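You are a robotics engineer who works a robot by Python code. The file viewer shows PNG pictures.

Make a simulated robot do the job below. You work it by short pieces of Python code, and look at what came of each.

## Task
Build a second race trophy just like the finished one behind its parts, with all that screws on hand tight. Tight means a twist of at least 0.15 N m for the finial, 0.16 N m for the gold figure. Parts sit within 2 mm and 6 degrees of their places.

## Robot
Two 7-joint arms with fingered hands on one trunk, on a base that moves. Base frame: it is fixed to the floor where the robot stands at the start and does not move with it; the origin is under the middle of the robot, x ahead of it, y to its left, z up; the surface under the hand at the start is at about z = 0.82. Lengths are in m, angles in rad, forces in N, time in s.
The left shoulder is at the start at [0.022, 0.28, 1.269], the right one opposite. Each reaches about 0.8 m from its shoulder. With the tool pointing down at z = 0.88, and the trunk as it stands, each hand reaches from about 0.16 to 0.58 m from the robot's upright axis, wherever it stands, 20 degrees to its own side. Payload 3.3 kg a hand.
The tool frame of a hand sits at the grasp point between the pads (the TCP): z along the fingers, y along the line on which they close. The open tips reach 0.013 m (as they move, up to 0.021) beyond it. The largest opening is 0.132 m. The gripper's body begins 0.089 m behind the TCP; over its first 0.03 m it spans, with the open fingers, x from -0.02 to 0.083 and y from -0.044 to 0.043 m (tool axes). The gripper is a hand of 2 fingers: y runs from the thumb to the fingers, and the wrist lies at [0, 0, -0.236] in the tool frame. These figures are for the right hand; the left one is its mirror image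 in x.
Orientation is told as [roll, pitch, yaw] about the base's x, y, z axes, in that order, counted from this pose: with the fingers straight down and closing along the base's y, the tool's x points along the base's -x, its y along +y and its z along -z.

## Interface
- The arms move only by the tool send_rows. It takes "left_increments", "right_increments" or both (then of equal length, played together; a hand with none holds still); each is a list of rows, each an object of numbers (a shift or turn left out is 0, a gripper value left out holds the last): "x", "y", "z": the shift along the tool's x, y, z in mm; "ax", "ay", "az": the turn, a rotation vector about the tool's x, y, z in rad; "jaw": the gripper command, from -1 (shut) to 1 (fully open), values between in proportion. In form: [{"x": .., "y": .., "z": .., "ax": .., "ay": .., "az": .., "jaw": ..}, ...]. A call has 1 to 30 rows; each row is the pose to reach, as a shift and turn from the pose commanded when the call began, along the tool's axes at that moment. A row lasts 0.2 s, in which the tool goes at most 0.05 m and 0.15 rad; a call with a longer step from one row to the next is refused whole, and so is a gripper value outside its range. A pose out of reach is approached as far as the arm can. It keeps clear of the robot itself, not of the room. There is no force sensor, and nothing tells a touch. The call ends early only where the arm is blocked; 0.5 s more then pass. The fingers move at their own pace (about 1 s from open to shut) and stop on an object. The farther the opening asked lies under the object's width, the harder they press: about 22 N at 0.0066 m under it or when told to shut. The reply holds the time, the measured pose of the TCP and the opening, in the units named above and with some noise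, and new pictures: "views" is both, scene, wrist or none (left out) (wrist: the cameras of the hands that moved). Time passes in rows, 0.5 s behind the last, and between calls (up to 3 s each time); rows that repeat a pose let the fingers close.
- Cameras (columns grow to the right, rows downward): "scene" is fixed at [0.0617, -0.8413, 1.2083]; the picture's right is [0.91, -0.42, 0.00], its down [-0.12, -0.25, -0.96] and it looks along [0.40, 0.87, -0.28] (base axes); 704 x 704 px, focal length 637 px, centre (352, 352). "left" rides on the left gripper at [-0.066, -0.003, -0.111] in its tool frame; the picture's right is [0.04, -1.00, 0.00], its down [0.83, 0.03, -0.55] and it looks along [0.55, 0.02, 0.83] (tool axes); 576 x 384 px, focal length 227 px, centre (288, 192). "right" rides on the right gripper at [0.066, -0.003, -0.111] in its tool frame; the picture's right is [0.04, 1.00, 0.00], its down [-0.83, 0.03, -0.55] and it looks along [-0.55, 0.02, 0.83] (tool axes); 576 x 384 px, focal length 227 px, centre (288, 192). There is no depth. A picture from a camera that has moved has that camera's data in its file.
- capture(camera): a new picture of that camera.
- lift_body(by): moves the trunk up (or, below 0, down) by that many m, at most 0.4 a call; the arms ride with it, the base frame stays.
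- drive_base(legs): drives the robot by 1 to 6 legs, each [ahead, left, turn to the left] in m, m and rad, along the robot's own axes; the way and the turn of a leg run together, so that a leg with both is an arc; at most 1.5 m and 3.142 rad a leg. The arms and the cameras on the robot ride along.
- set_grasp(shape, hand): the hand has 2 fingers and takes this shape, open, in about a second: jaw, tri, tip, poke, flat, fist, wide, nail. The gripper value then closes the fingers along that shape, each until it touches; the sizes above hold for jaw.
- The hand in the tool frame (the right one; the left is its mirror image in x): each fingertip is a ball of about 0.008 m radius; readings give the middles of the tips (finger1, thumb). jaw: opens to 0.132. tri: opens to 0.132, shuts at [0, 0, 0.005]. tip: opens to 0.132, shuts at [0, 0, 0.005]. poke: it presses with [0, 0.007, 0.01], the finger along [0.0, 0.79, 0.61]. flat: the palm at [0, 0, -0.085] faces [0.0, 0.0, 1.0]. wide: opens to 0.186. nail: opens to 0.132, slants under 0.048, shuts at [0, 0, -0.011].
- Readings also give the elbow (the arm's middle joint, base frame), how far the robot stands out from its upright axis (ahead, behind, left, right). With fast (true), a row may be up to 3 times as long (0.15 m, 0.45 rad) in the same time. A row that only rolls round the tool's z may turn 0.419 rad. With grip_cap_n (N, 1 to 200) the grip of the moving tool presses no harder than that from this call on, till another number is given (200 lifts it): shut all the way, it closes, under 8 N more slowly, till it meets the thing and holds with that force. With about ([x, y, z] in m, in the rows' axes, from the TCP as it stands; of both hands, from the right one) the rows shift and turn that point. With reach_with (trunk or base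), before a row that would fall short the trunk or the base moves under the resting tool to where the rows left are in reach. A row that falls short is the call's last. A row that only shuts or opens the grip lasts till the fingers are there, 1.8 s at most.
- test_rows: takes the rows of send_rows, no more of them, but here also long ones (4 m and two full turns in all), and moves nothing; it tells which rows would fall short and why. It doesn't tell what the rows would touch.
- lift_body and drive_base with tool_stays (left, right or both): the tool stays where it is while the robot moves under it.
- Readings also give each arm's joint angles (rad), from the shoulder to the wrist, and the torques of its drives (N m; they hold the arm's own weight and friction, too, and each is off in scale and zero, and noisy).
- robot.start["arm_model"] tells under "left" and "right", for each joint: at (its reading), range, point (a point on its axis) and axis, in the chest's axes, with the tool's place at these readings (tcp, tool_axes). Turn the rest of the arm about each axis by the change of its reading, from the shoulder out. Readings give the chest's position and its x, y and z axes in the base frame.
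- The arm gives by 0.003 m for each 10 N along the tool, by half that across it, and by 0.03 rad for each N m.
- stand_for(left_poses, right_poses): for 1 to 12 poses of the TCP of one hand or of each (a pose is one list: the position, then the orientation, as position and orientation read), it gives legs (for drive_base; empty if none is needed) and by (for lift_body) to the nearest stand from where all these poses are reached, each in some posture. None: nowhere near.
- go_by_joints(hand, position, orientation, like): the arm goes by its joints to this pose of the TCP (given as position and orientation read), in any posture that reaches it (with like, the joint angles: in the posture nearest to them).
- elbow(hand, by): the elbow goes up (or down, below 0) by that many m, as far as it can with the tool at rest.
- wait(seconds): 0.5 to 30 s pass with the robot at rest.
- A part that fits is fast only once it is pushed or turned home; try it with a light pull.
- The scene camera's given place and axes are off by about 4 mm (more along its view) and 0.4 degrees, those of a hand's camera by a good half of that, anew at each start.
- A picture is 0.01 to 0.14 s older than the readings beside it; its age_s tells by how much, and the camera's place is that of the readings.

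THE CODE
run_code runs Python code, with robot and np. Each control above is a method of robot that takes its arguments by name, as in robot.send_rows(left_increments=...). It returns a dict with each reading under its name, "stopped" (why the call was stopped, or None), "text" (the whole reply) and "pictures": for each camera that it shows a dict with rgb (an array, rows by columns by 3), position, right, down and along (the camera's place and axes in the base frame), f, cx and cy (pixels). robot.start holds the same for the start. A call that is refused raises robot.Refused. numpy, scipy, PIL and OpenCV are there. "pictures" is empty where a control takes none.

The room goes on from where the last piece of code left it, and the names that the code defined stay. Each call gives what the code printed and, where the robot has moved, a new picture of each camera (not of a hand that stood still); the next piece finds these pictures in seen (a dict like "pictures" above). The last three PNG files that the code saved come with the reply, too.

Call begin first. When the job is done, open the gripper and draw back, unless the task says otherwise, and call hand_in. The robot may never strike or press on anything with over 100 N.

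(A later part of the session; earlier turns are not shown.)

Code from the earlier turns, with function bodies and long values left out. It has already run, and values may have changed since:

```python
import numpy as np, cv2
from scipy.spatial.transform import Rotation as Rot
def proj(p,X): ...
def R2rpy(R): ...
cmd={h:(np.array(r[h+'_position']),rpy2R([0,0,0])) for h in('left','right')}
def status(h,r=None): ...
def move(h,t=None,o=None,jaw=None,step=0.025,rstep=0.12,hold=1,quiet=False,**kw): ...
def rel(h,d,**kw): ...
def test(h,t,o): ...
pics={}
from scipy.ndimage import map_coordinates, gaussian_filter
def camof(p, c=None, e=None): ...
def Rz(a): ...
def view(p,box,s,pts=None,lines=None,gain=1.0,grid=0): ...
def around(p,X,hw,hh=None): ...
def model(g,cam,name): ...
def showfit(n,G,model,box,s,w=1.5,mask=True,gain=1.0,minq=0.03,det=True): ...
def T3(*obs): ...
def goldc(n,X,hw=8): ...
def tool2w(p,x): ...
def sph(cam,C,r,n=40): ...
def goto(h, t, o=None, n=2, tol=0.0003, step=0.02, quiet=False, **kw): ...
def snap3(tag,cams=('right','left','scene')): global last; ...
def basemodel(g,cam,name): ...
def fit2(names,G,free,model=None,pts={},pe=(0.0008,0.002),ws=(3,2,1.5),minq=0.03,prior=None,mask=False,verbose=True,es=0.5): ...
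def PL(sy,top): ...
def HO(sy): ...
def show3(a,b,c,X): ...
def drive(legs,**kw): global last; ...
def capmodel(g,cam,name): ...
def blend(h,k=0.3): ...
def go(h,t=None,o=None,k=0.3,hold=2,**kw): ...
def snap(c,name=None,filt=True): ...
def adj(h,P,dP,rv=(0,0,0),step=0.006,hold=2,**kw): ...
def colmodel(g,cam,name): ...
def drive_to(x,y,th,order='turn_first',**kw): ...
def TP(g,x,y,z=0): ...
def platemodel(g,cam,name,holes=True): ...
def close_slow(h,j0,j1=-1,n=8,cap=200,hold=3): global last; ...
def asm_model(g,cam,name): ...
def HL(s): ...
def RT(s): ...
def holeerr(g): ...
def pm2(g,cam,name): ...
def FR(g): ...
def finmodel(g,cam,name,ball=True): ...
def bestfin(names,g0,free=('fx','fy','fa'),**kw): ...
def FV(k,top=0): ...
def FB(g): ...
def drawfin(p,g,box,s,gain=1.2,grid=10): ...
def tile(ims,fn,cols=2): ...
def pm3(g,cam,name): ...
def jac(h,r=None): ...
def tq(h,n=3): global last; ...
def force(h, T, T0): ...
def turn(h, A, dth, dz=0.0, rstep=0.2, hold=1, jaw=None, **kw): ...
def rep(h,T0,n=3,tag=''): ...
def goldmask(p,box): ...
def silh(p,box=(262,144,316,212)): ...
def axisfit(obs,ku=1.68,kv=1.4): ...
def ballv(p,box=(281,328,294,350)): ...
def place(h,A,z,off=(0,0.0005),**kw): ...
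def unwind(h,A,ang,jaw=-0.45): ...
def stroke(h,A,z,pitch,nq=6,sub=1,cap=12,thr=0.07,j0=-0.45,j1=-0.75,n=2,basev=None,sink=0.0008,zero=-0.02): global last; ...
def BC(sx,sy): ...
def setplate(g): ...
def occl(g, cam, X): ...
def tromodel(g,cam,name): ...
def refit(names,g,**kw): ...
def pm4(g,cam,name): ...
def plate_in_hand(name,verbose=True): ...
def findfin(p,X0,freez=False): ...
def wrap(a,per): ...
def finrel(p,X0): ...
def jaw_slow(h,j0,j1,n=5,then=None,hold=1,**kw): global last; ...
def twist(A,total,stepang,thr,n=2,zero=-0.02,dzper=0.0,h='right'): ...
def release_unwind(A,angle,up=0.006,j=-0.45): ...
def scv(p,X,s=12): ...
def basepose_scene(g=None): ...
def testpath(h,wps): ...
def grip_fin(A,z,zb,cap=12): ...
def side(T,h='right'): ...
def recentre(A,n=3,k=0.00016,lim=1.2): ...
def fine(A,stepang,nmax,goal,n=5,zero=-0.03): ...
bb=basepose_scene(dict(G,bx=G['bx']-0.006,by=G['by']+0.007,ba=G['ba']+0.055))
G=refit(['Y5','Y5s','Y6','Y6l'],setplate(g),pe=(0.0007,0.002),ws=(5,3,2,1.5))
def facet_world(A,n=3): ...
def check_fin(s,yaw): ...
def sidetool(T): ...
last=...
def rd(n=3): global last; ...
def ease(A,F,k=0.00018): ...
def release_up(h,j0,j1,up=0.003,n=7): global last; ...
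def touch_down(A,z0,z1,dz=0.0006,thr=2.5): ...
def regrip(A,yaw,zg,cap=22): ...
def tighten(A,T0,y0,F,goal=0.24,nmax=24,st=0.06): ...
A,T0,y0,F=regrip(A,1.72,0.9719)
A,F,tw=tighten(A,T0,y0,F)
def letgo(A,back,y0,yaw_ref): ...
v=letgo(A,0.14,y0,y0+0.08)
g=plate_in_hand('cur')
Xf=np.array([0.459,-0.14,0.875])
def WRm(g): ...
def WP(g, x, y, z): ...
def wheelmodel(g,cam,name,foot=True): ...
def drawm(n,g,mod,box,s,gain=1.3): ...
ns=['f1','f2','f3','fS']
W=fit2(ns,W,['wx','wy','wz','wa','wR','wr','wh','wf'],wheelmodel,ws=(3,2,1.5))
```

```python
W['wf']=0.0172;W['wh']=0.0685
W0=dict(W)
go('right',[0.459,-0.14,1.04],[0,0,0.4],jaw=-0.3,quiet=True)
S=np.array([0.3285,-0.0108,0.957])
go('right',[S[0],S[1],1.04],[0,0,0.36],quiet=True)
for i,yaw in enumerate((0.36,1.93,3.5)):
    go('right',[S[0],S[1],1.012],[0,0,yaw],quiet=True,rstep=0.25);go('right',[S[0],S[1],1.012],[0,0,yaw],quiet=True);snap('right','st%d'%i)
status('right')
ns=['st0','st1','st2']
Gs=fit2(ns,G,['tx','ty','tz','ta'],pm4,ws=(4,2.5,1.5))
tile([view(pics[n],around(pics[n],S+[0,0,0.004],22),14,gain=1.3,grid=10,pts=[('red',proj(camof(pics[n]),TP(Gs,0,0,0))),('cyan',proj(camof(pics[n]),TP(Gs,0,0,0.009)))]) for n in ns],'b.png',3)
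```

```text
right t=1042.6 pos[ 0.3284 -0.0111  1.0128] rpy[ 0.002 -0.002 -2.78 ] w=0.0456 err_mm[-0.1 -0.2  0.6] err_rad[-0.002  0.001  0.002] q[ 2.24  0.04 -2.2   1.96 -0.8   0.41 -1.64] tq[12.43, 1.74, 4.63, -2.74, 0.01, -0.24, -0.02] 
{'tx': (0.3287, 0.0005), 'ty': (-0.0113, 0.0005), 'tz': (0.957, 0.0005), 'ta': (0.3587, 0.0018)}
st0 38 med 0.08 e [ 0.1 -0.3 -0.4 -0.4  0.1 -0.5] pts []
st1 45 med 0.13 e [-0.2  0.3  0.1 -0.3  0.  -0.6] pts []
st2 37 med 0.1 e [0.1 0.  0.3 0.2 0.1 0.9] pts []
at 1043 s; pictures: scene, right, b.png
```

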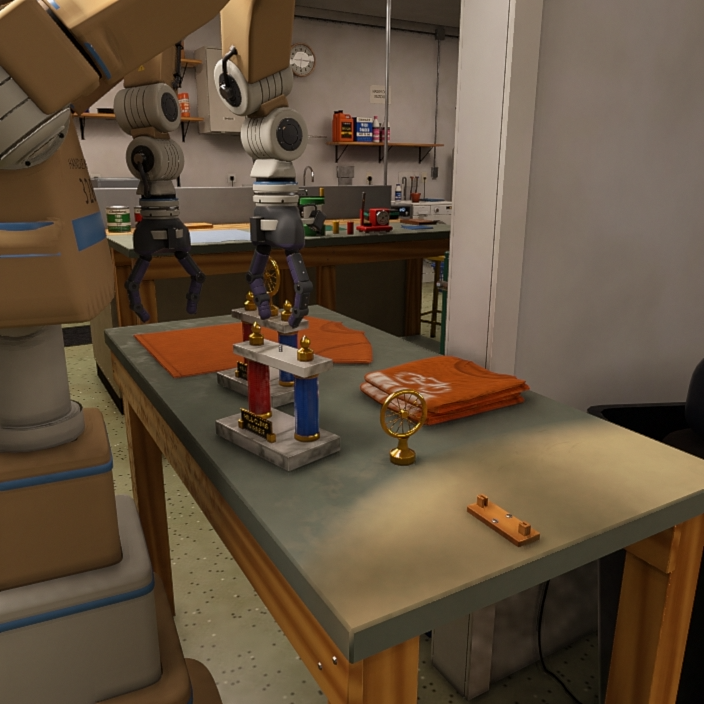

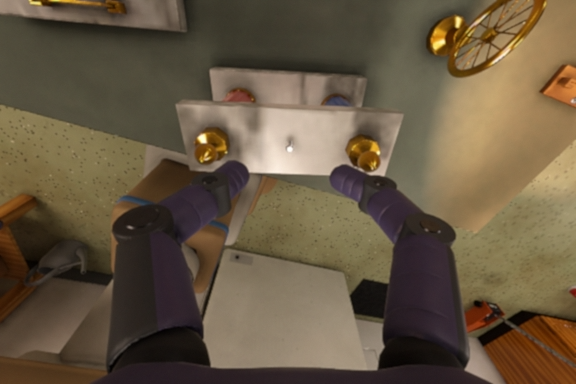

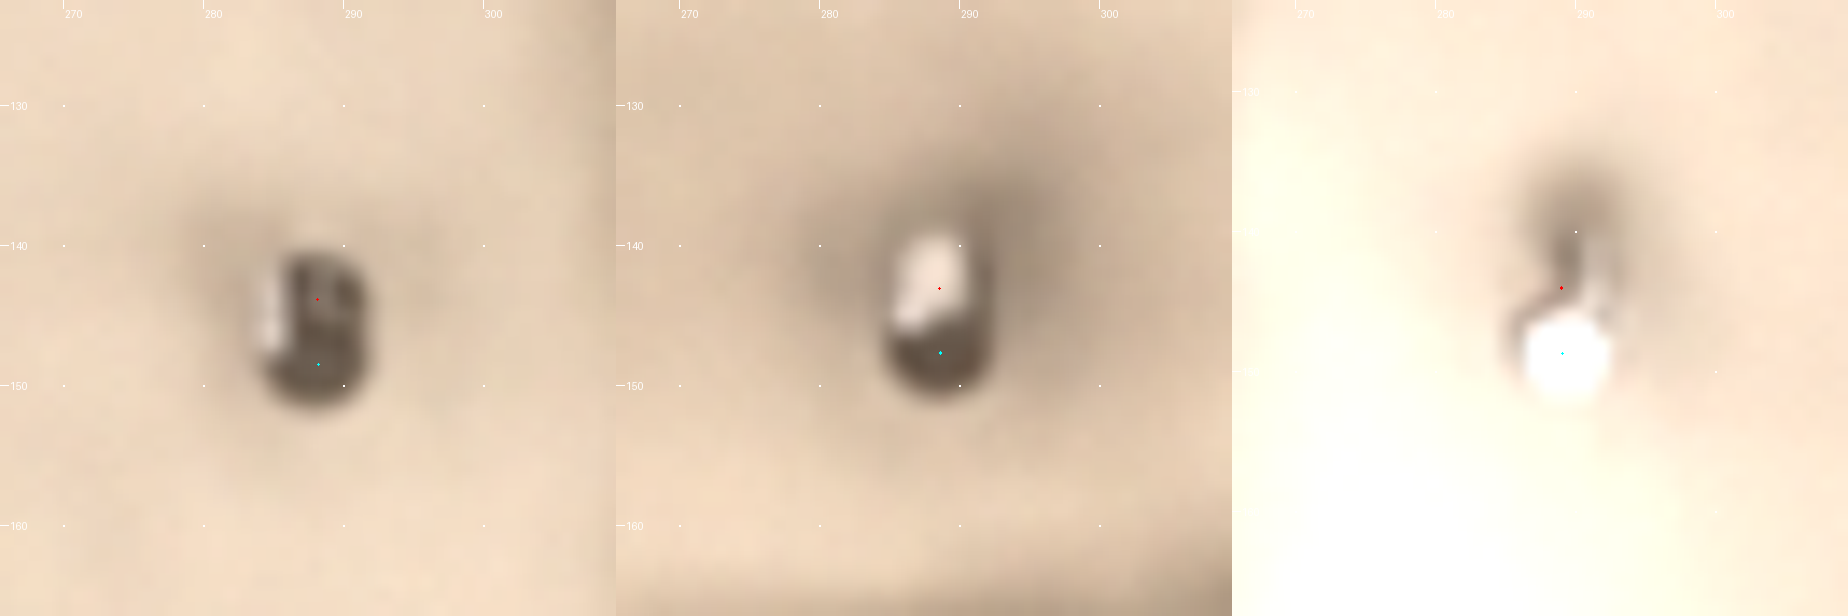

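```python
G.update({k:Gs[k] for k in('tx','ty','tz','ta')});S=np.array([G['tx'],G['ty'],G['tz']])
go('right',[S[0],S[1],1.04],[0,0,2.5],quiet=True,rstep=0.25)
psi=W['wa']+np.pi/2
go('right',[W['wx'],W['wy'],1.03],[0,0,psi],jaw=0.38,quiet=True,rstep=0.2)
go('right',[W['wx'],W['wy'],0.95],[0,0,psi],quiet=True)
go('right',[W['wx'],W['wy'],0.925],[0,0,psi],step=0.008,quiet=True)
def wm2(g,cam,name):
    X,T,k=wheelmodel(g,cam,name);uv=proj(cam,X)
    if pics[name]['cam']=='right': k&=~((abs(uv[:,0]-289)>pics[name].get('fw',50))&(uv[:,1]>150))
    return X,T,k
def wheel_in_hand(name,g,free=('wx','wy','wa'),fw=50,ws=(4,2.5,1.5),verbose=True,prior=None):
    p=snap('right',name);p['fw']=fw
    g=fit2([name],g,list(free),wm2,pe=None,ws=ws,verbose=False,prior=prior)
    t,R=p['tool'];d=R.T@(np.array([g['wx'],g['wy'],g['wz']])-t);f=R.T@(WP(g,0,0,-g['wh'])-t)
    da=wrap(g['wa']+np.pi/2-R2rpy(R)[2],np.pi)
    if verbose: print('hub in hand',np.round(d*1000,1),'foot',np.round(f*1000,1),'dyaw',round(da,3),'tilt',round(g['w1'],3),round(g['w2'],3))
    return g,d,da
g,d,da=wheel_in_hand('cur',W,('wx','wy','wz','wa'),fw=70)
status('right')
drawm('cur',g,wm2,(168,70,408,230),5).save('b.png')
```

```text
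Traceback (most recent call last):
  File "code126", line 2, in <module>
    go('right',[S[0],S[1],1.04],[0,0,2.5],quiet=True,rstep=0.25)
    ~~^^^^^^^^^^^^^^^^^^^^^^^^^^^^^^^^^^^^^^^^^^^^^^^^^^^^^^^^^^
  File "code34", line 12, in go
    r=move(h,t,o,hold=hold,**kw); blend(h,k); return r
  File "code5", line 42, in move
    return sendposes(h,ps,jaw,quiet,**kw)
  File "code5", line 25, in sendposes
    r=robot.send_rows(**{h+'_increments':rows},**kw); last=r
Refused: row 1 steps farther than a row can; nothing moved
at 1043 s; pictures: scene
```

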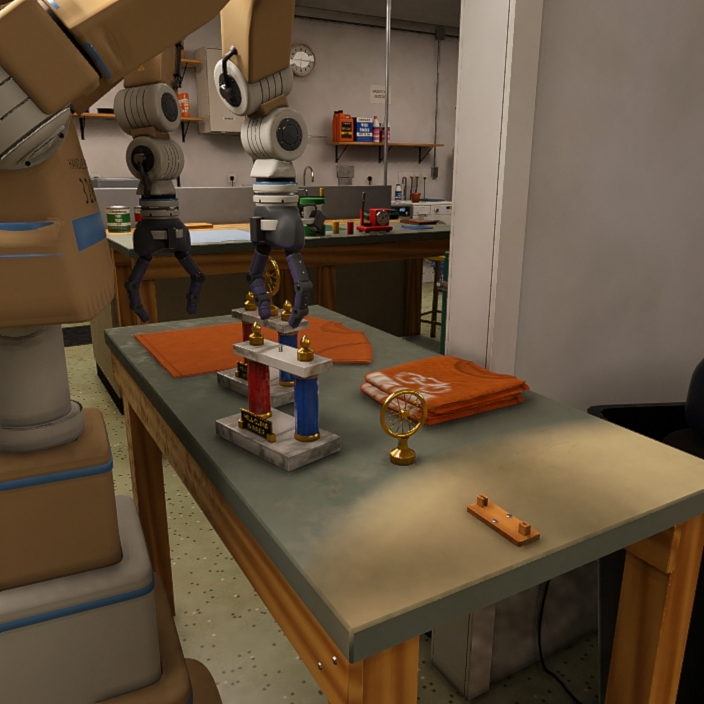

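```python
go('right',[S[0],S[1],1.04],[0,0,2.5],quiet=True)
psi=W['wa']+np.pi/2
go('right',[W['wx'],W['wy'],1.03],[0,0,psi],jaw=0.38,quiet=True)
go('right',[W['wx'],W['wy'],0.95],[0,0,psi],quiet=True)
go('right',[W['wx'],W['wy'],0.925],[0,0,psi],step=0.008,quiet=True)
def wm2(g,cam,name):
    X,T,k=wheelmodel(g,cam,name);uv=proj(cam,X)
    if pics[name]['cam']=='right': k&=~((abs(uv[:,0]-289)>pics[name].get('fw',50))&(uv[:,1]>150))
    return X,T,k
def wheel_in_hand(name,g,free=('wx','wy','wa'),fw=50,ws=(4,2.5,1.5),verbose=True,prior=None):
    p=snap('right',name);p['fw']=fw
    g=fit2([name],g,list(free),wm2,pe=None,ws=ws,verbose=False,prior=prior)
    t,R=p['tool'];d=R.T@(np.array([g['wx'],g['wy'],g['wz']])-t);f=R.T@(WP(g,0,0,-g['wh'])-t)
    da=wrap(g['wa']+np.pi/2-R2rpy(R)[2],np.pi)
    if verbose: print('hub in hand',np.round(d*1000,1),'foot',np.round(f*1000,1),'dyaw',round(da,3),'tilt',round(g['w1'],3),round(g['w2'],3))
    return g,d,da
g,d,da=wheel_in_hand('cur',W,('wx','wy','wz','wa'),fw=70)
status('right')
drawm('cur',g,wm2,(168,70,408,230),5).save('b.png')
```

```text
hub in hand [ 0.  -0.1 36.3] foot [  0.1  -0.1 104.8] dyaw -0.002 tilt 0 0
right t=1049.9 pos[ 0.4575 -0.1405  0.9241] rpy[-0.002 -0.004  1.519] w=0.0907 err_mm[-0.8  0.1 -0.6] err_rad[ 0.003 -0.002 -0.   ] q[ 1.79  0.31 -2.17  1.36 -1.08  0.3  -0.46] tq[16.38, -0.27, 5.6, -2.08, 0.02, -0.27, -0.01]
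at 1050 s; pictures: scene, right, b.png
```

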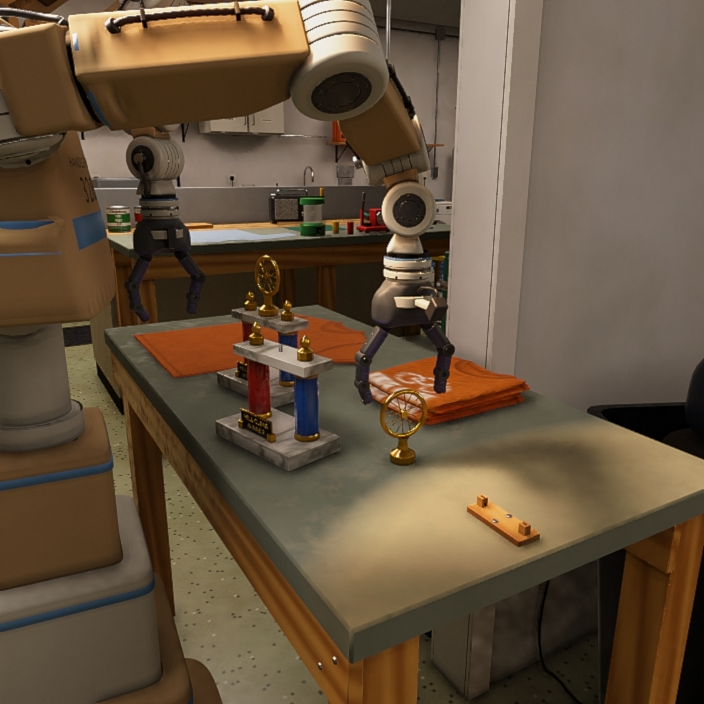

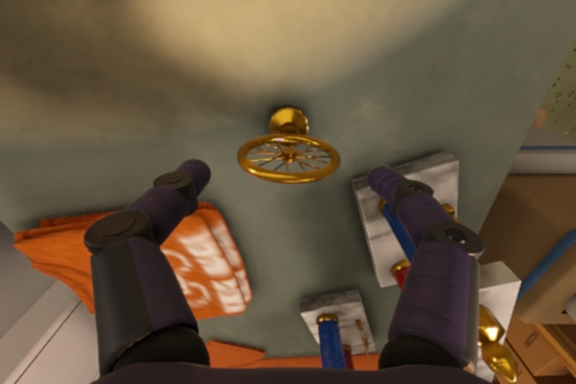

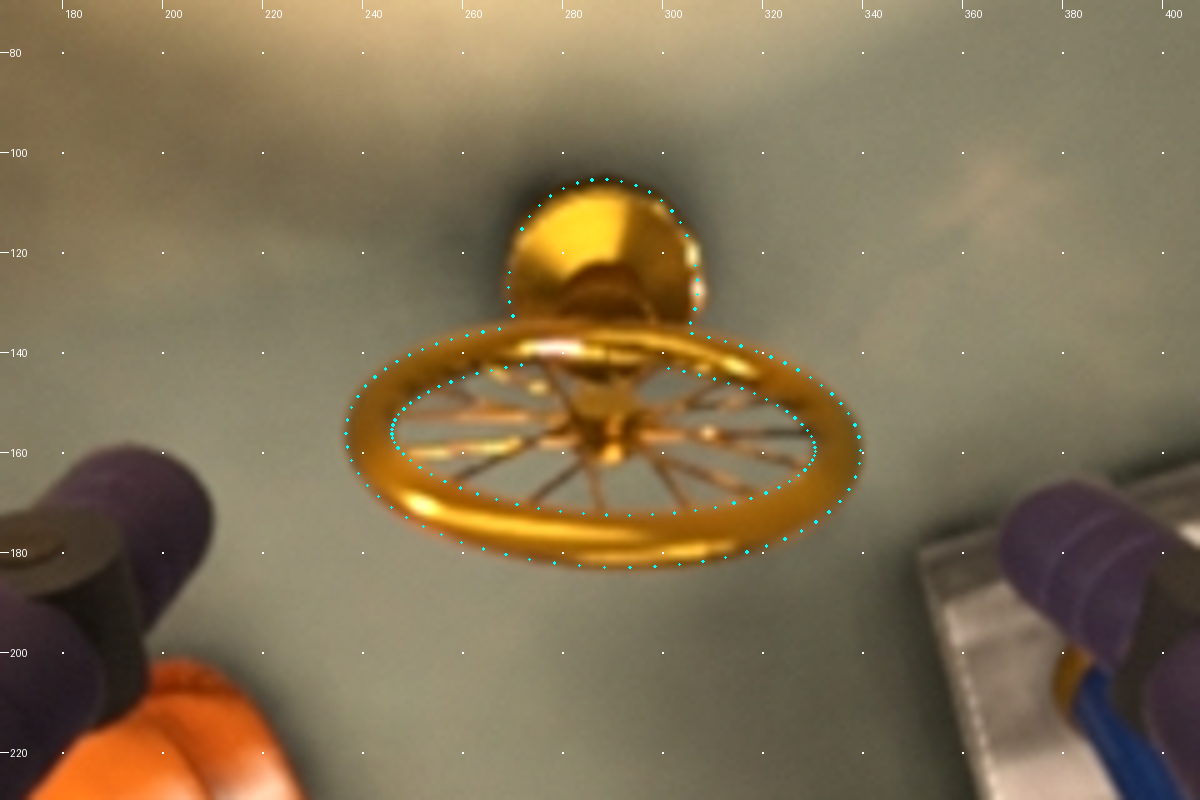

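```python
go('right',[W['wx'],W['wy'],0.905],[0,0,psi],step=0.006,quiet=True)
go('right',[W['wx'],W['wy'],0.8925],[0,0,psi],step=0.004,quiet=True)
jaw_slow('right',0.38,0.22,4,hold=2)
g,d,da=wheel_in_hand('cur',g,('wx','wy','wz','wa'),fw=66)
status('right');print(last['right_fingertips'])
q=snap('scene','curs')
tile([drawm('cur',g,wm2,(168,90,408,250),4.5),view(q,(350,360,460,470),6.5,gain=1.3)],'b.png',2)
```

```text
hub in hand [-0.5  0.4  4.8] foot [-0.6  0.4 73.3] dyaw -0.004 tilt 0 0
right t=1053.8 pos[ 0.4591 -0.1409  0.8933] rpy[0.002 0.004 1.52 ] w=0.0808 err_mm[ 0.4 -0.2  0.6] err_rad[-0.003  0.002  0.   ] q[ 1.71  0.29 -2.2   1.3  -1.03  0.27 -0.48] tq[16.09, -1.04, 5.26, -2.24, -0.01, -0.24, -0.03] 
[[0.0, 0.0476, 0.0063], [-0.0002, -0.0484, 0.0049]]
at 1054 s; pictures: scene, right, b.png
```

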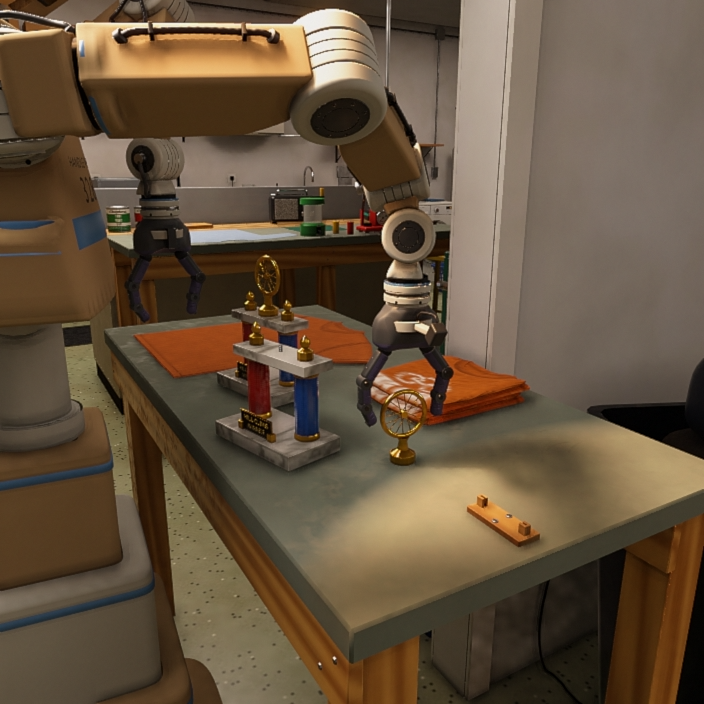

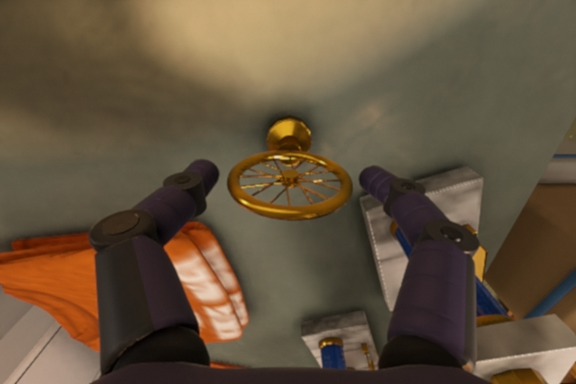

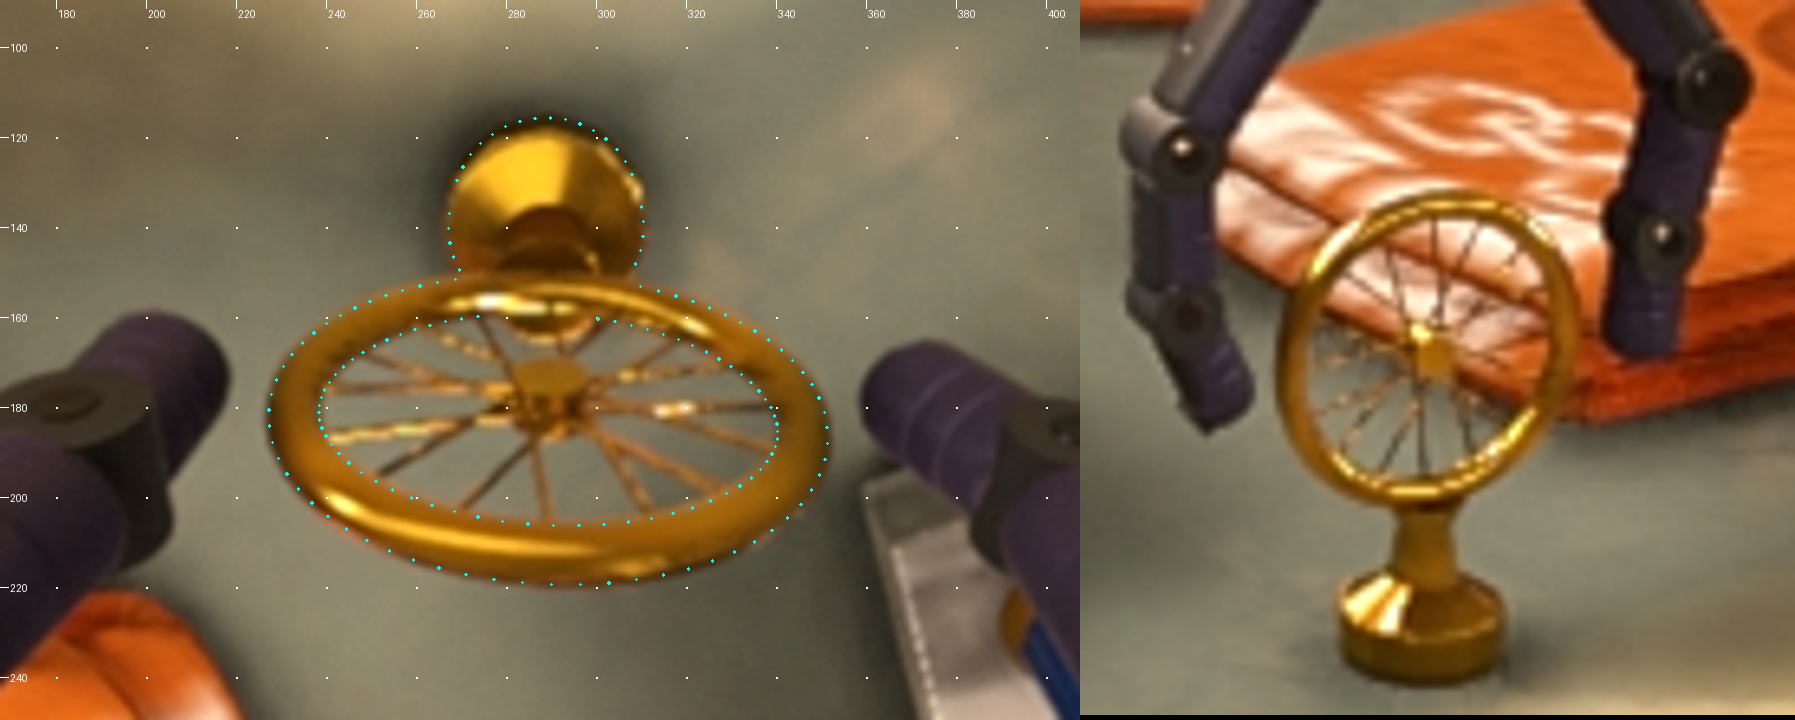

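```python
rel('right',cmd['right'][1]@np.array([-0.0012,0.0007,0.0003]),quiet=True)
g,d,da=wheel_in_hand('cur',g,('wx','wy','wz','wa'),fw=66)
p=pics['cur'];t,R=p['tool'];cam=camof(p)
tips=[t+R@np.array([0,0.0477,0.0053]),t+R@np.array([0,-0.0486,0.0053])]
im0=view(p,(168,90,408,250),4,gain=1.4,pts=[('cyan',proj(cam,sph(cam,c,0.0083,24)[0])) for c in tips])
T0=rd(3)[0]
jaw_slow('right',0.22,0.0,8,hold=2,grip_cap_n=12)
jaw_slow('right',0.0,-0.1,2,hold=3)
print(last['right_gripper_width'],last['right_fingertips'])
g,d,da=wheel_in_hand('cur',g,('wx','wy','wz','wa'),fw=52)
T,z,w,tz=rd(2);print(force('right',T,T0),w,tz)
q=snap('scene','curs')
tile([im0,drawm('cur',g,wm2,(168,90,408,250),4),view(q,(350,360,460,470),6.5,gain=1.3)],'b.png',2)
```

```text
hub in hand [-0.1 -0.1  4. ] foot [-0.2 -0.2 72.5] dyaw -0.001 tilt 0 0
0.0644 [[0.001, 0.0399, 0.005], [-0.0003, -0.041, 0.005]]
hub in hand [-0.5 -0.2  3.2] foot [-0.6 -0.2 71.7] dyaw -0.001 tilt 0 0
(array([-0.1, -0. , -0.3]), 0.013) 0.0644 0.005
at 1061 s; pictures: scene, right, b.png
```

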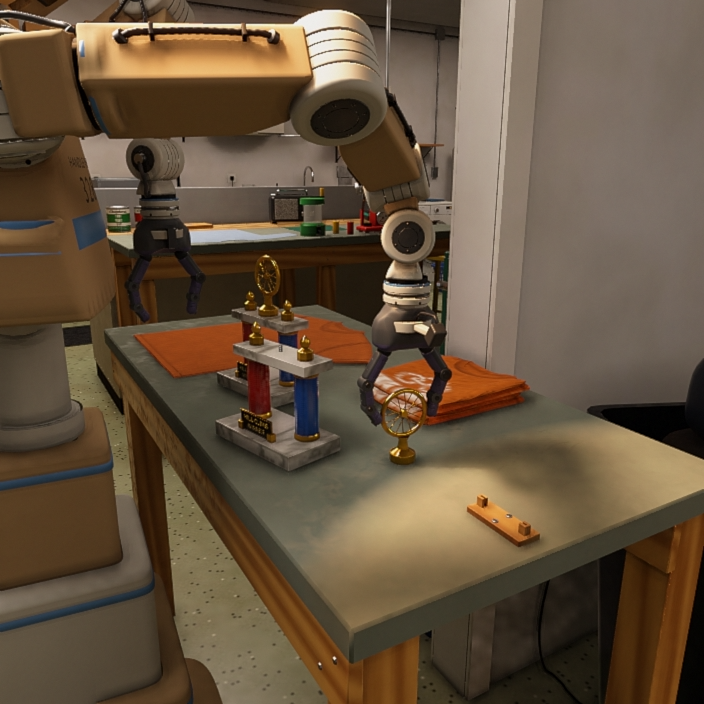

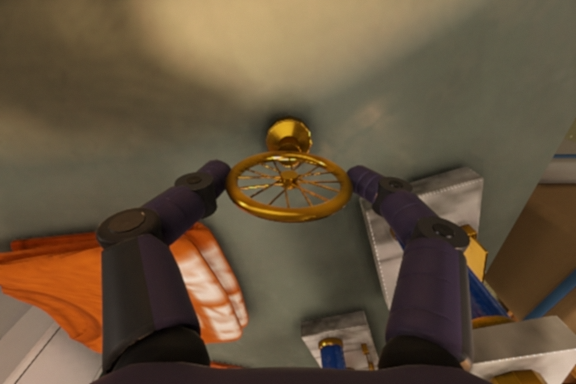

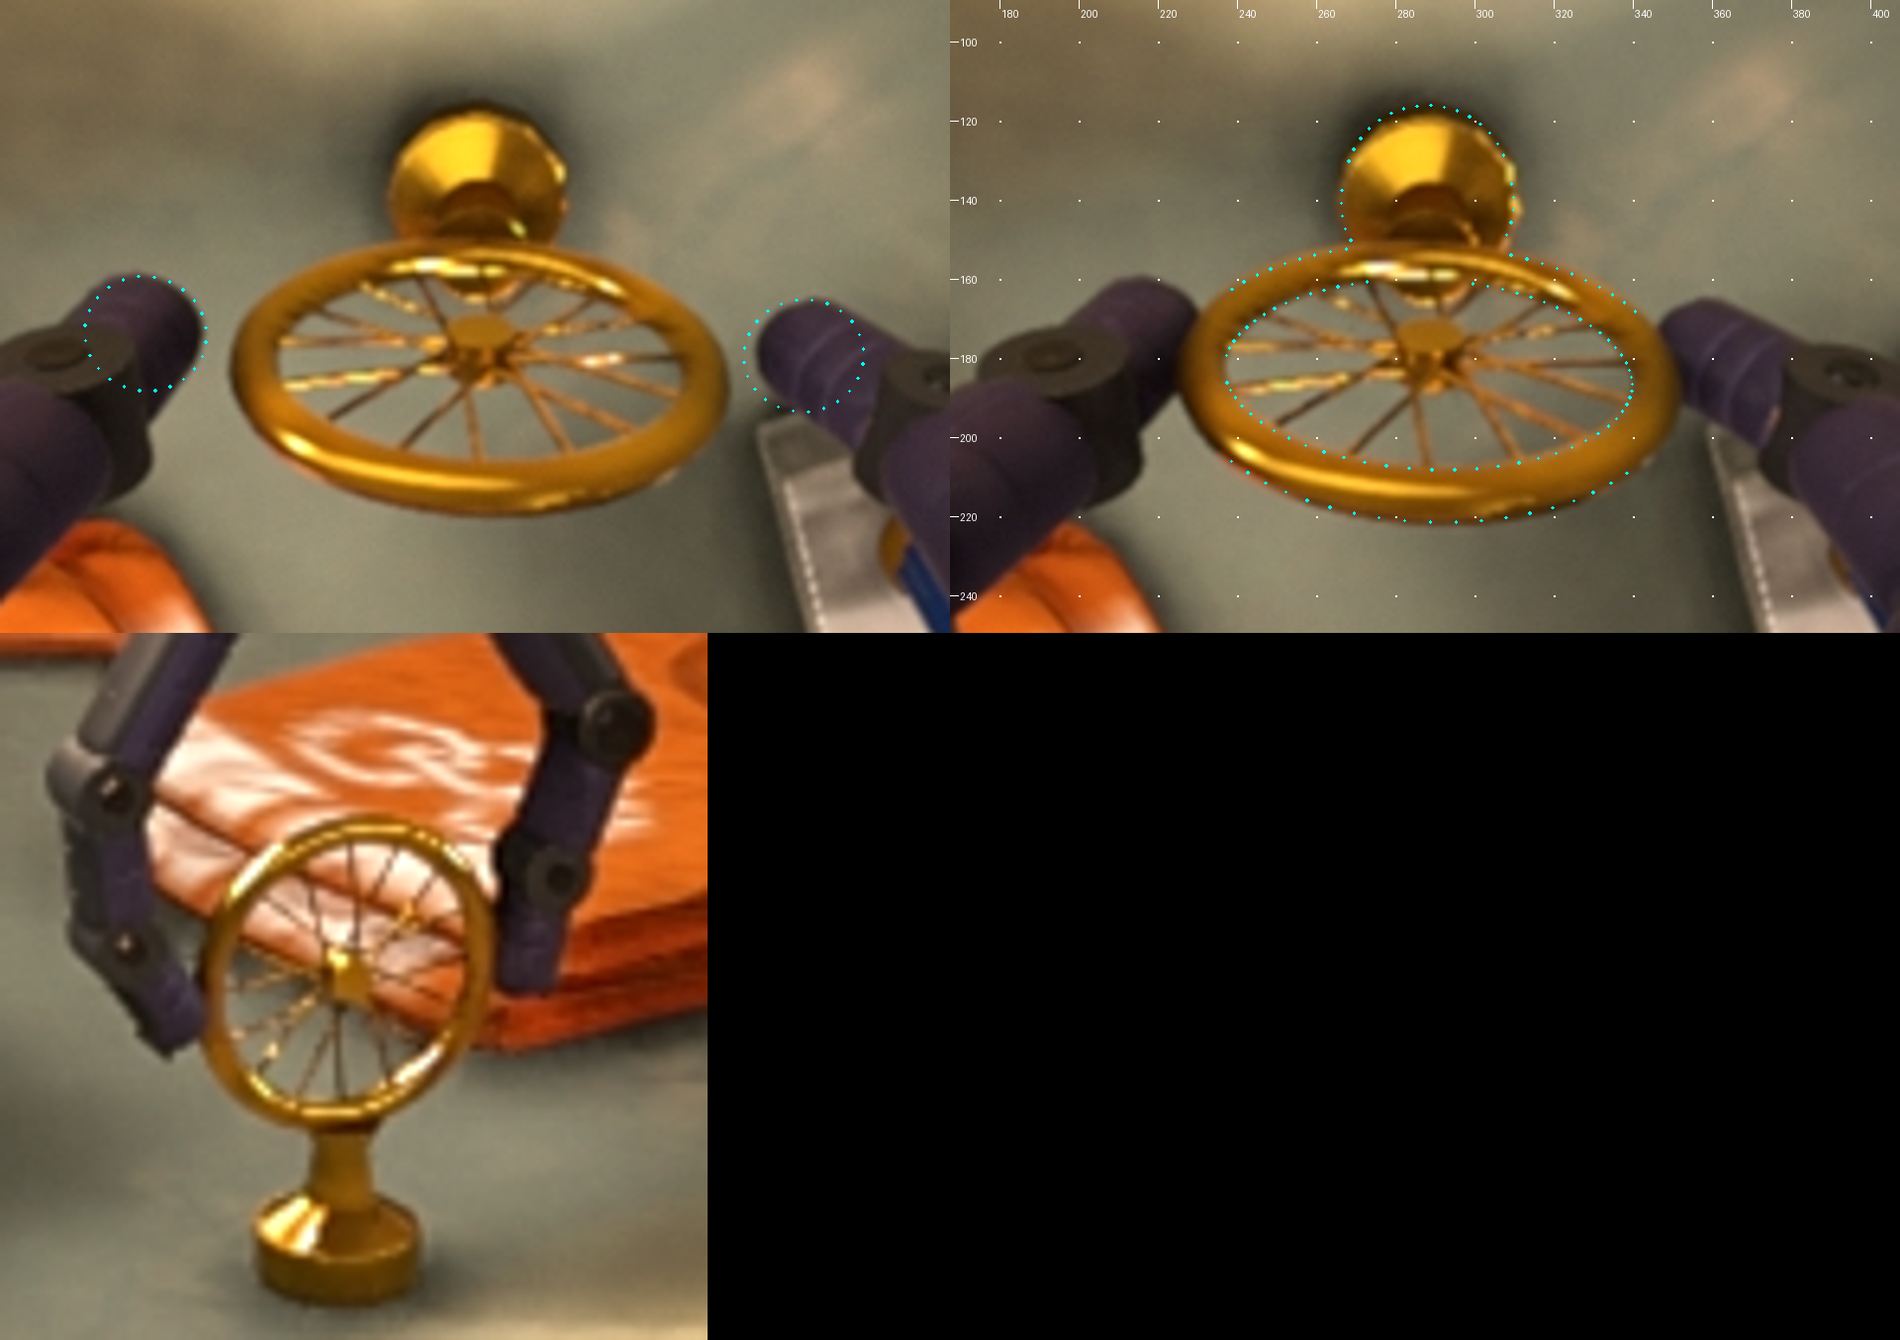

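```python
def carry(g,t0R0):
    # move model g with the hand from pose t0R0 to the present commanded pose
    t0,R0_=t0R0;t,R=cmd['right'];Rd=R@R0_.T;g=dict(g)
    c=t+Rd@(np.array([g['wx'],g['wy'],g['wz']])-t0);M=Rd@WRm(g);ax=M[:,2]
    rv=np.cross([0,0,1],ax);g.update(wx=c[0],wy=c[1],wz=c[2],w1=rv[0],w2=rv[1])
    M2=Rot.from_rotvec([rv[0],rv[1],0]).as_matrix().T@M;g['wa']=np.arctan2(M2[1,0],M2[0,0]);return g
jaw_slow('right',-0.1,-0.2,2,hold=2,grip_cap_n=14)
h0=(cmd['right'][0].copy(),cmd['right'][1].copy())
rel('right',[0,0,0.008],step=0.002,quiet=True)
g=carry(g,h0);ALL=('wx','wy','wz','wa','w1','w2')
for i in range(3):
    g,d,da=wheel_in_hand('cur',g,ALL,fw=52,ws=(3,2,1.5));last=robot.wait(seconds=2);print(last['right_gripper_width'])
q=snap('scene','curs')
tile([drawm('cur',g,wm2,(168,90,408,250),4),drawm('curs',g,wm2,(350,360,460,470),6.5)],'b.png',2)
```

```text
hub in hand [-0.6  0.1  3.3] foot [-0.5 -0.8 71.8] dyaw -0.001 tilt -0.003 -0.013
0.0635
hub in hand [-0.5  0.1  3.2] foot [-0.6 -0.9 71.7] dyaw -0.001 tilt -0.002 -0.013
0.0635
hub in hand [-0.6  0.1  3.3] foot [-0.5 -0.8 71.8] dyaw -0.0 tilt -0.003 -0.013
0.0635
at 1069 s; pictures: scene, right, b.png
```

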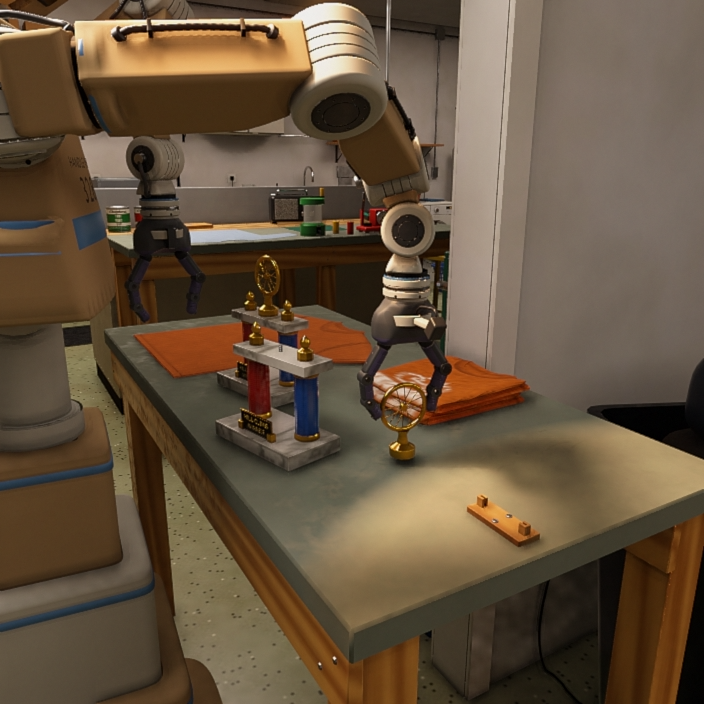

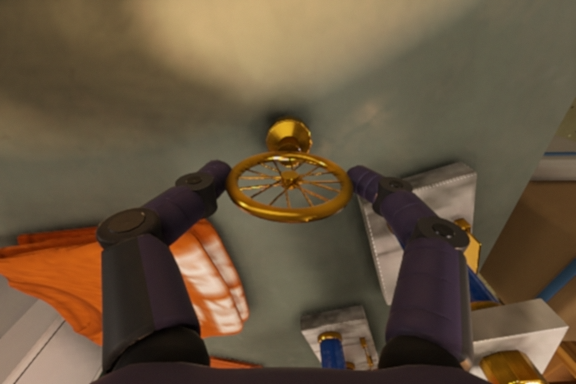

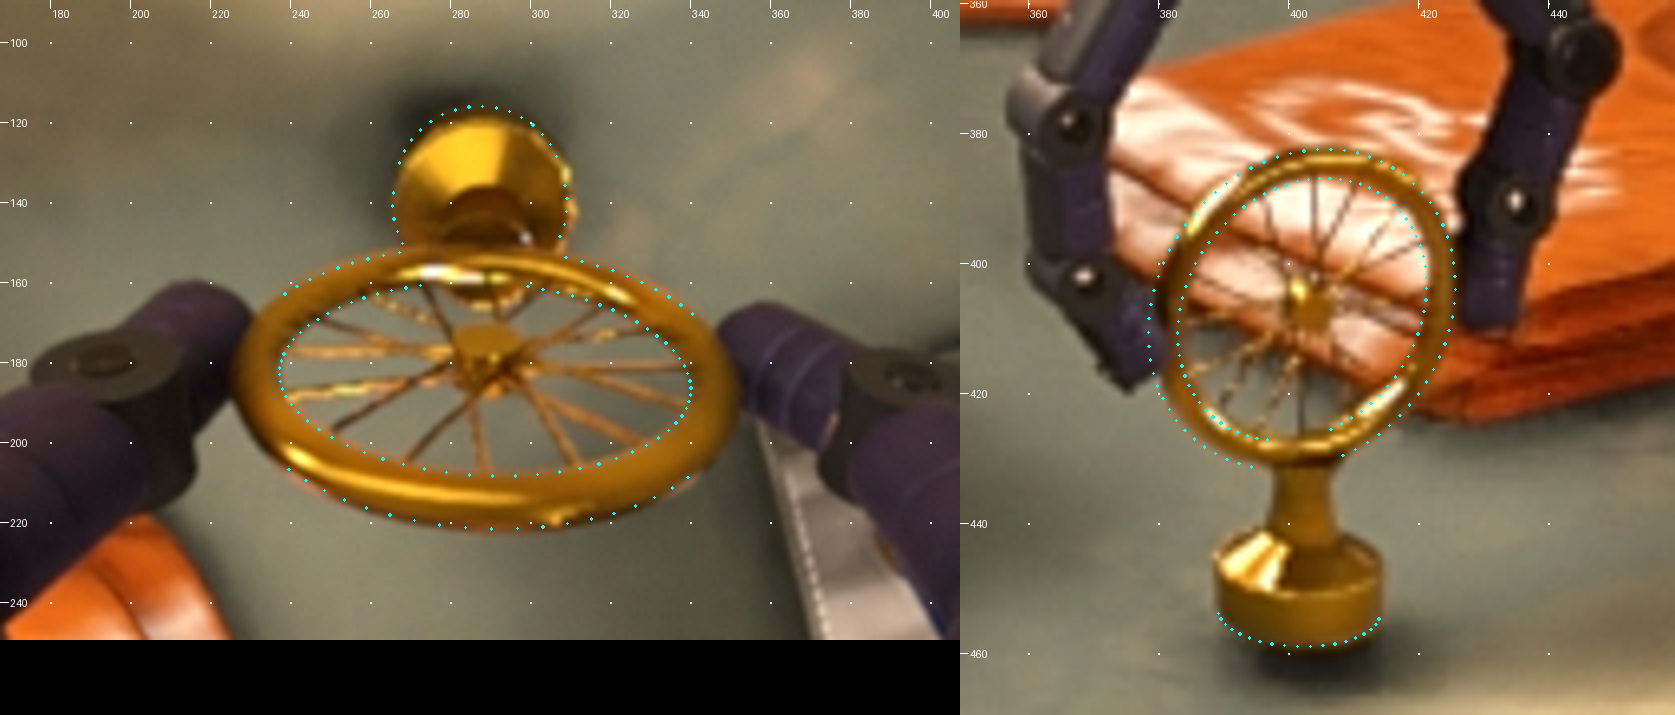

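```python
print(test('right',[W['wx'],W['wy'],1.085],[0,0,psi]))
h0=(cmd['right'][0].copy(),cmd['right'][1].copy())
go('right',[W['wx'],W['wy'],1.085],[0,0,psi],step=0.015,quiet=True)
print(test('right',[S[0],S[1],1.085],[0,0,1.93]))
go('right',[S[0],S[1],1.085],[0,0,1.93],step=0.012,quiet=True)
go('right',[S[0],S[1],1.055],[0,0,1.93],step=0.006,quiet=True)
g=carry(g,h0)
g,d,da=wheel_in_hand('cur',g,ALL,fw=52,ws=(3,2,1.5));status('right')
q=snap('scene','curs')
tile([drawm('cur',g,wm2,(168,60,408,250),4),drawm('curs',g,wm2,(225,255,335,375),6.5)],'b.png',2)
```

```text
every row is in reach
right fingertips at the last pose, as now bent (base frame): [[0.418, -0.138, 1.08], [0.499, -0.142, 1.081]]
every row is in reach
right fingertips at the last pose, as now bent (base frame): [[0.291, -0.026, 1.079], [0.367, 0.003, 1.08]]
hub in hand [-1.   0.1  3.1] foot [-0.1 -0.1 71.5] dyaw -0.001 tilt -0.012 -0.008
right t=1077.5 pos[ 0.3283 -0.0122  1.0537] rpy[-0.001  0.002  1.931] w=0.0635 err_mm[-0.3 -0.6 -0.9] err_rad[-0.001 -0.001  0.001] q[ 2.14  0.16 -1.88  1.92 -1.18  0.44 -0.17] tq[12.61, 2.01, 6.1, -2.5, -0.05, -0.22, -0.01]
at 1078 s; pictures: scene, right, b.png
```

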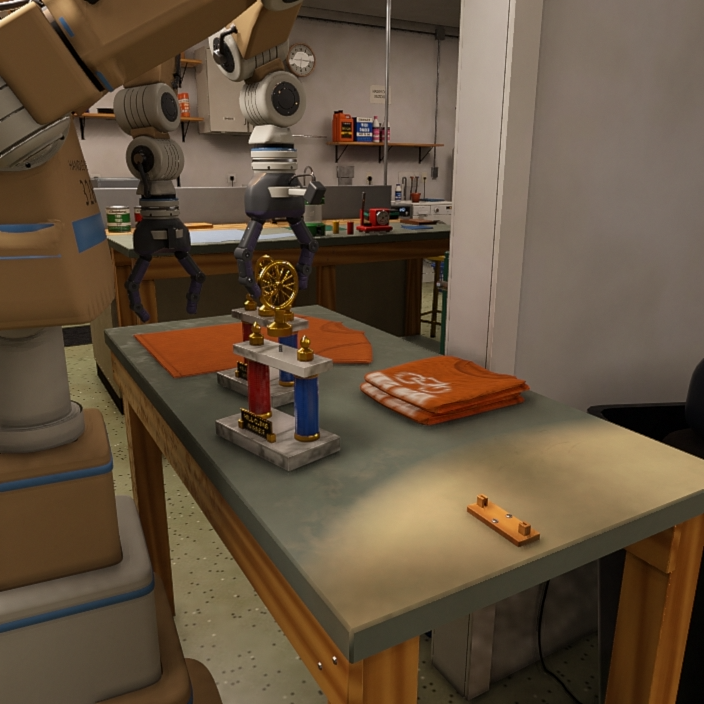

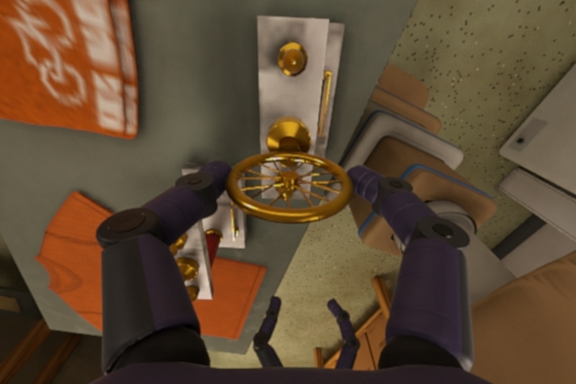

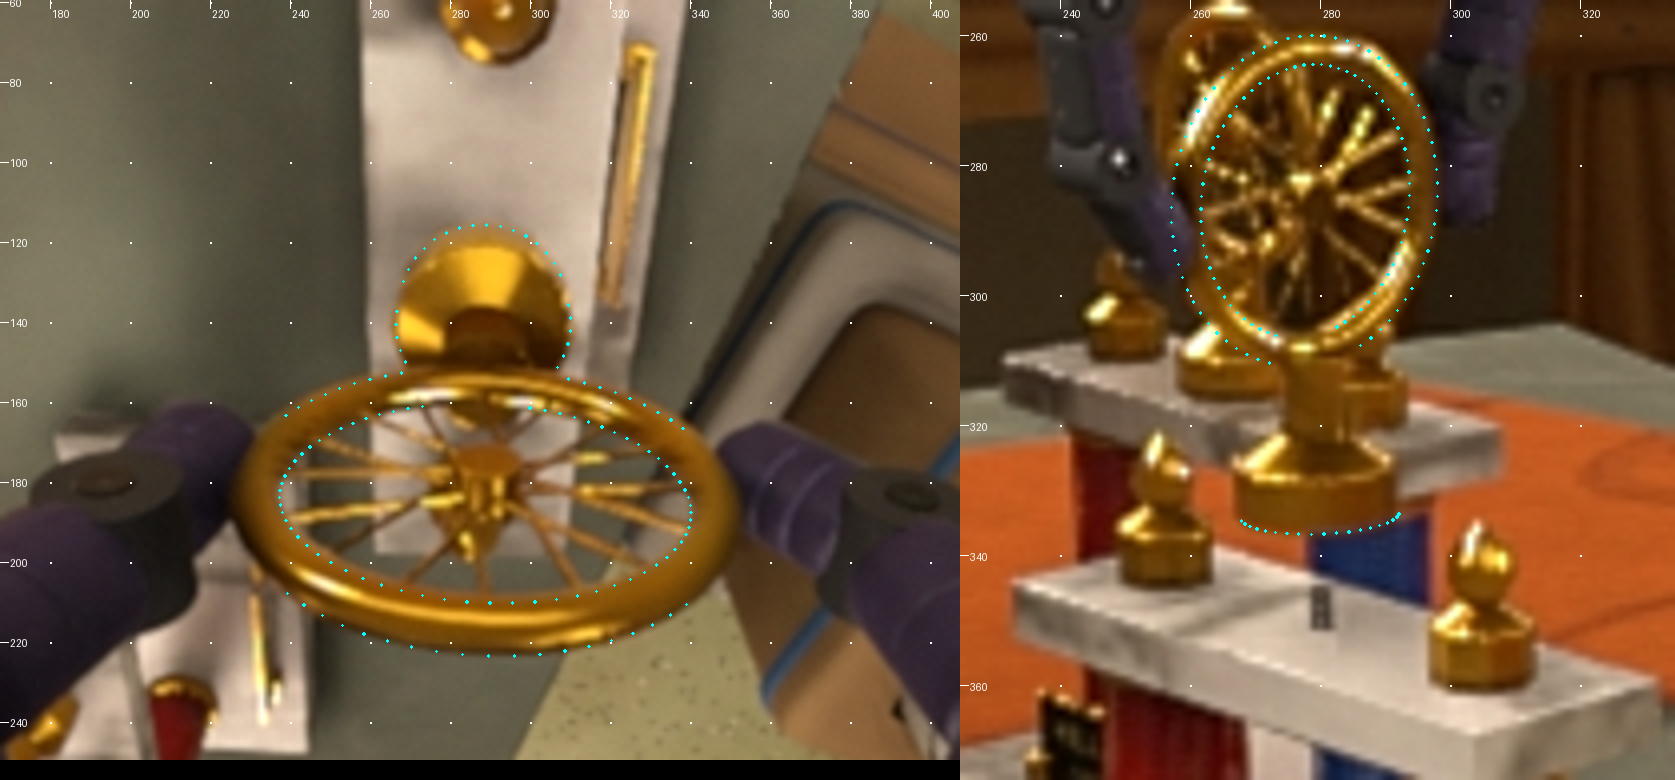

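```python
def pm5(g,cam,name):
    X,T,k=platemodel(g,cam,name,False);uv=proj(cam,X)
    k&=~((uv[:,1]>146)&(uv[:,0]>90)&(uv[:,0]<490))&~(np.hypot(uv[:,0]-288,uv[:,1]-139)<28)
    return X,T,k
def scene_foot(q,g):
    cam=camof(q);img=np.asarray(q['rgb']).astype(float)
    def prof(X,hw,hh):
        u,v=proj(cam,X);ax=proj(cam,X+[0,0,0.001])-[u,v];ax/=np.linalg.norm(ax);s=np.arange(-hw,hw+.01,0.1)
        P=np.array([u,v])+s[:,None,None]*np.array([-ax[1],ax[0]])*np.sign(-ax[1])+np.linspace(-hh,hh,5)[None,:,None]*ax
        return s,np.stack([map_coordinates(img[...,c],[P[...,1],P[...,0]],order=1).mean(1) for c in range(3)],-1)
    zf=WP(g,0,0,-g['wh'])[2];C=np.array([S[0],S[1],zf+0.005])
    s,P=prof(C,17,1.5);sat=(P[:,0]-P[:,2])/(P.sum(1)+1)
    gr=np.linalg.norm(gaussian_filter(P,(6,0),order=(1,0)),axis=1)
    l=s[(s>-15.5)&(s<-9.5)][np.argmax(gr[(s>-15.5)&(s<-9.5)])];r=s[(s<15.5)&(s>9.5)][np.argmax(gr[(s<15.5)&(s>9.5)])]
    s2,P2=prof(S+[0,0,0.004],5,1.2);b=P2.sum(1);bg=np.interp(s2,[-4.5,4.5],[b[:10].mean(),b[-10:].mean()]);wgt=np.abs(bg-b)**2;c=(wgt*s2).sum()/wgt.sum()
    k=((C-cam['position'])@cam['along'])/cam['f']*1000
    return (l+r)/2*k,(r-l)*k,c*k
res=[];ims=[]
for yaw in(1.93,0.36,1.93,3.5):
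    h0=(cmd['right'][0].copy(),cmd['right'][1].copy())
    move('right',[S[0],S[1],1.0427],step=0.004,quiet=True)
    turn('right',S,wrap(yaw-R2rpy(cmd['right'][1])[2],2*np.pi),0,rstep=0.15)
    go('right',[S[0],S[1],1.0427],[0,0,yaw],quiet=True);go('right',[S[0],S[1],1.0427],[0,0,yaw],quiet=True)
    g=carry(g,h0);g,d,da=wheel_in_hand('cur',g,ALL,fw=52,ws=(3,2,1.5))
    gp=fit2(['cur'],G,['tx','ty','tz','ta'],pm5,pe=None,ws=(4,2.5,1.5),verbose=False,prior=dict(tx=.001,ty=.001,tz=.0005,ta=.01))
    q=snap('scene','curs');sf=scene_foot(q,g);off=(WP(g,0,0,-g['wh'])-TP(gp,0,0,0))*1000
    vd=S-camof(q)['position'];rt=np.array([vd[1],-vd[0],0]);rt/=np.linalg.norm(rt)
    print('yaw',yaw,'handcam foot-stud',np.round(off,1),'along scene right',round(off@rt,2),'scene foot,width,stud',np.round(sf,2),'plate seen',np.round((TP(gp,0,0,0)-S)*1000,1))
    ims+=[view(q,(255,315,305,360),9,gain=1.3)]
status('right')
tile(ims+[drawm('cur',gp,pm5,(140,60,440,230),4)],'b.png',4)
```

```text
hub in hand [-0.5  0.1  2.5] foot [ 0.2  0.3 71. ] dyaw -0.006 tilt -0.012 -0.002
yaw 1.93 handcam foot-stud [-0.6 -0.2 14.9] along scene right -0.47 scene foot,width,stud [-1.41 34.79 -0.27] plate seen [ 0.3 -0.3 -0.2]
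hub in hand [-0.1  0.2  2.4] foot [-0.  -0.  70.9] dyaw 0.001 tilt -0.004 -0.001
yaw 0.36 handcam foot-stud [ 0.9  0.9 14.6] along scene right 0.56 scene foot,width,stud [-1.2  34.65 -0.26] plate seen [-0.9 -0.7  0.1]
hub in hand [-0.4  0.3  2.4] foot [-0.7 -0.1 70.9] dyaw -0.016 tilt 0.007 -0.005
yaw 1.93 handcam foot-stud [-0.2  1.4 15.1] along scene right -0.64 scene foot,width,stud [-0.28 36.77 -0.3 ] plate seen [-0.1 -0.7 -0.3]
hub in hand [-0.3  0.1  2.6] foot [-0.2  0.2 71.1] dyaw -0.005 tilt -0.001 -0.001
yaw 3.5 handcam foot-stud [-1.2  0.4 15.2] along scene right -1.29 scene foot,width,stud [-2.55 34.51 -0.32] plate seen [ 0.6 -0.6 -0.2]
right t=1094.4 pos[ 0.3273 -0.0112  1.0438] rpy[ 0.001 -0.003 -2.787] w=0.0635 err_mm[-1.   0.1  0.8] err_rad[-0.001  0.002 -0.003] q[ 2.31  0.08 -2.15  1.96 -0.83  0.49 -1.64] tq[12.16, 1.94, 4.64, -2.98, 0.05, -0.25, -0.04]
at 1094 s; pictures: scene, right, b.png
```

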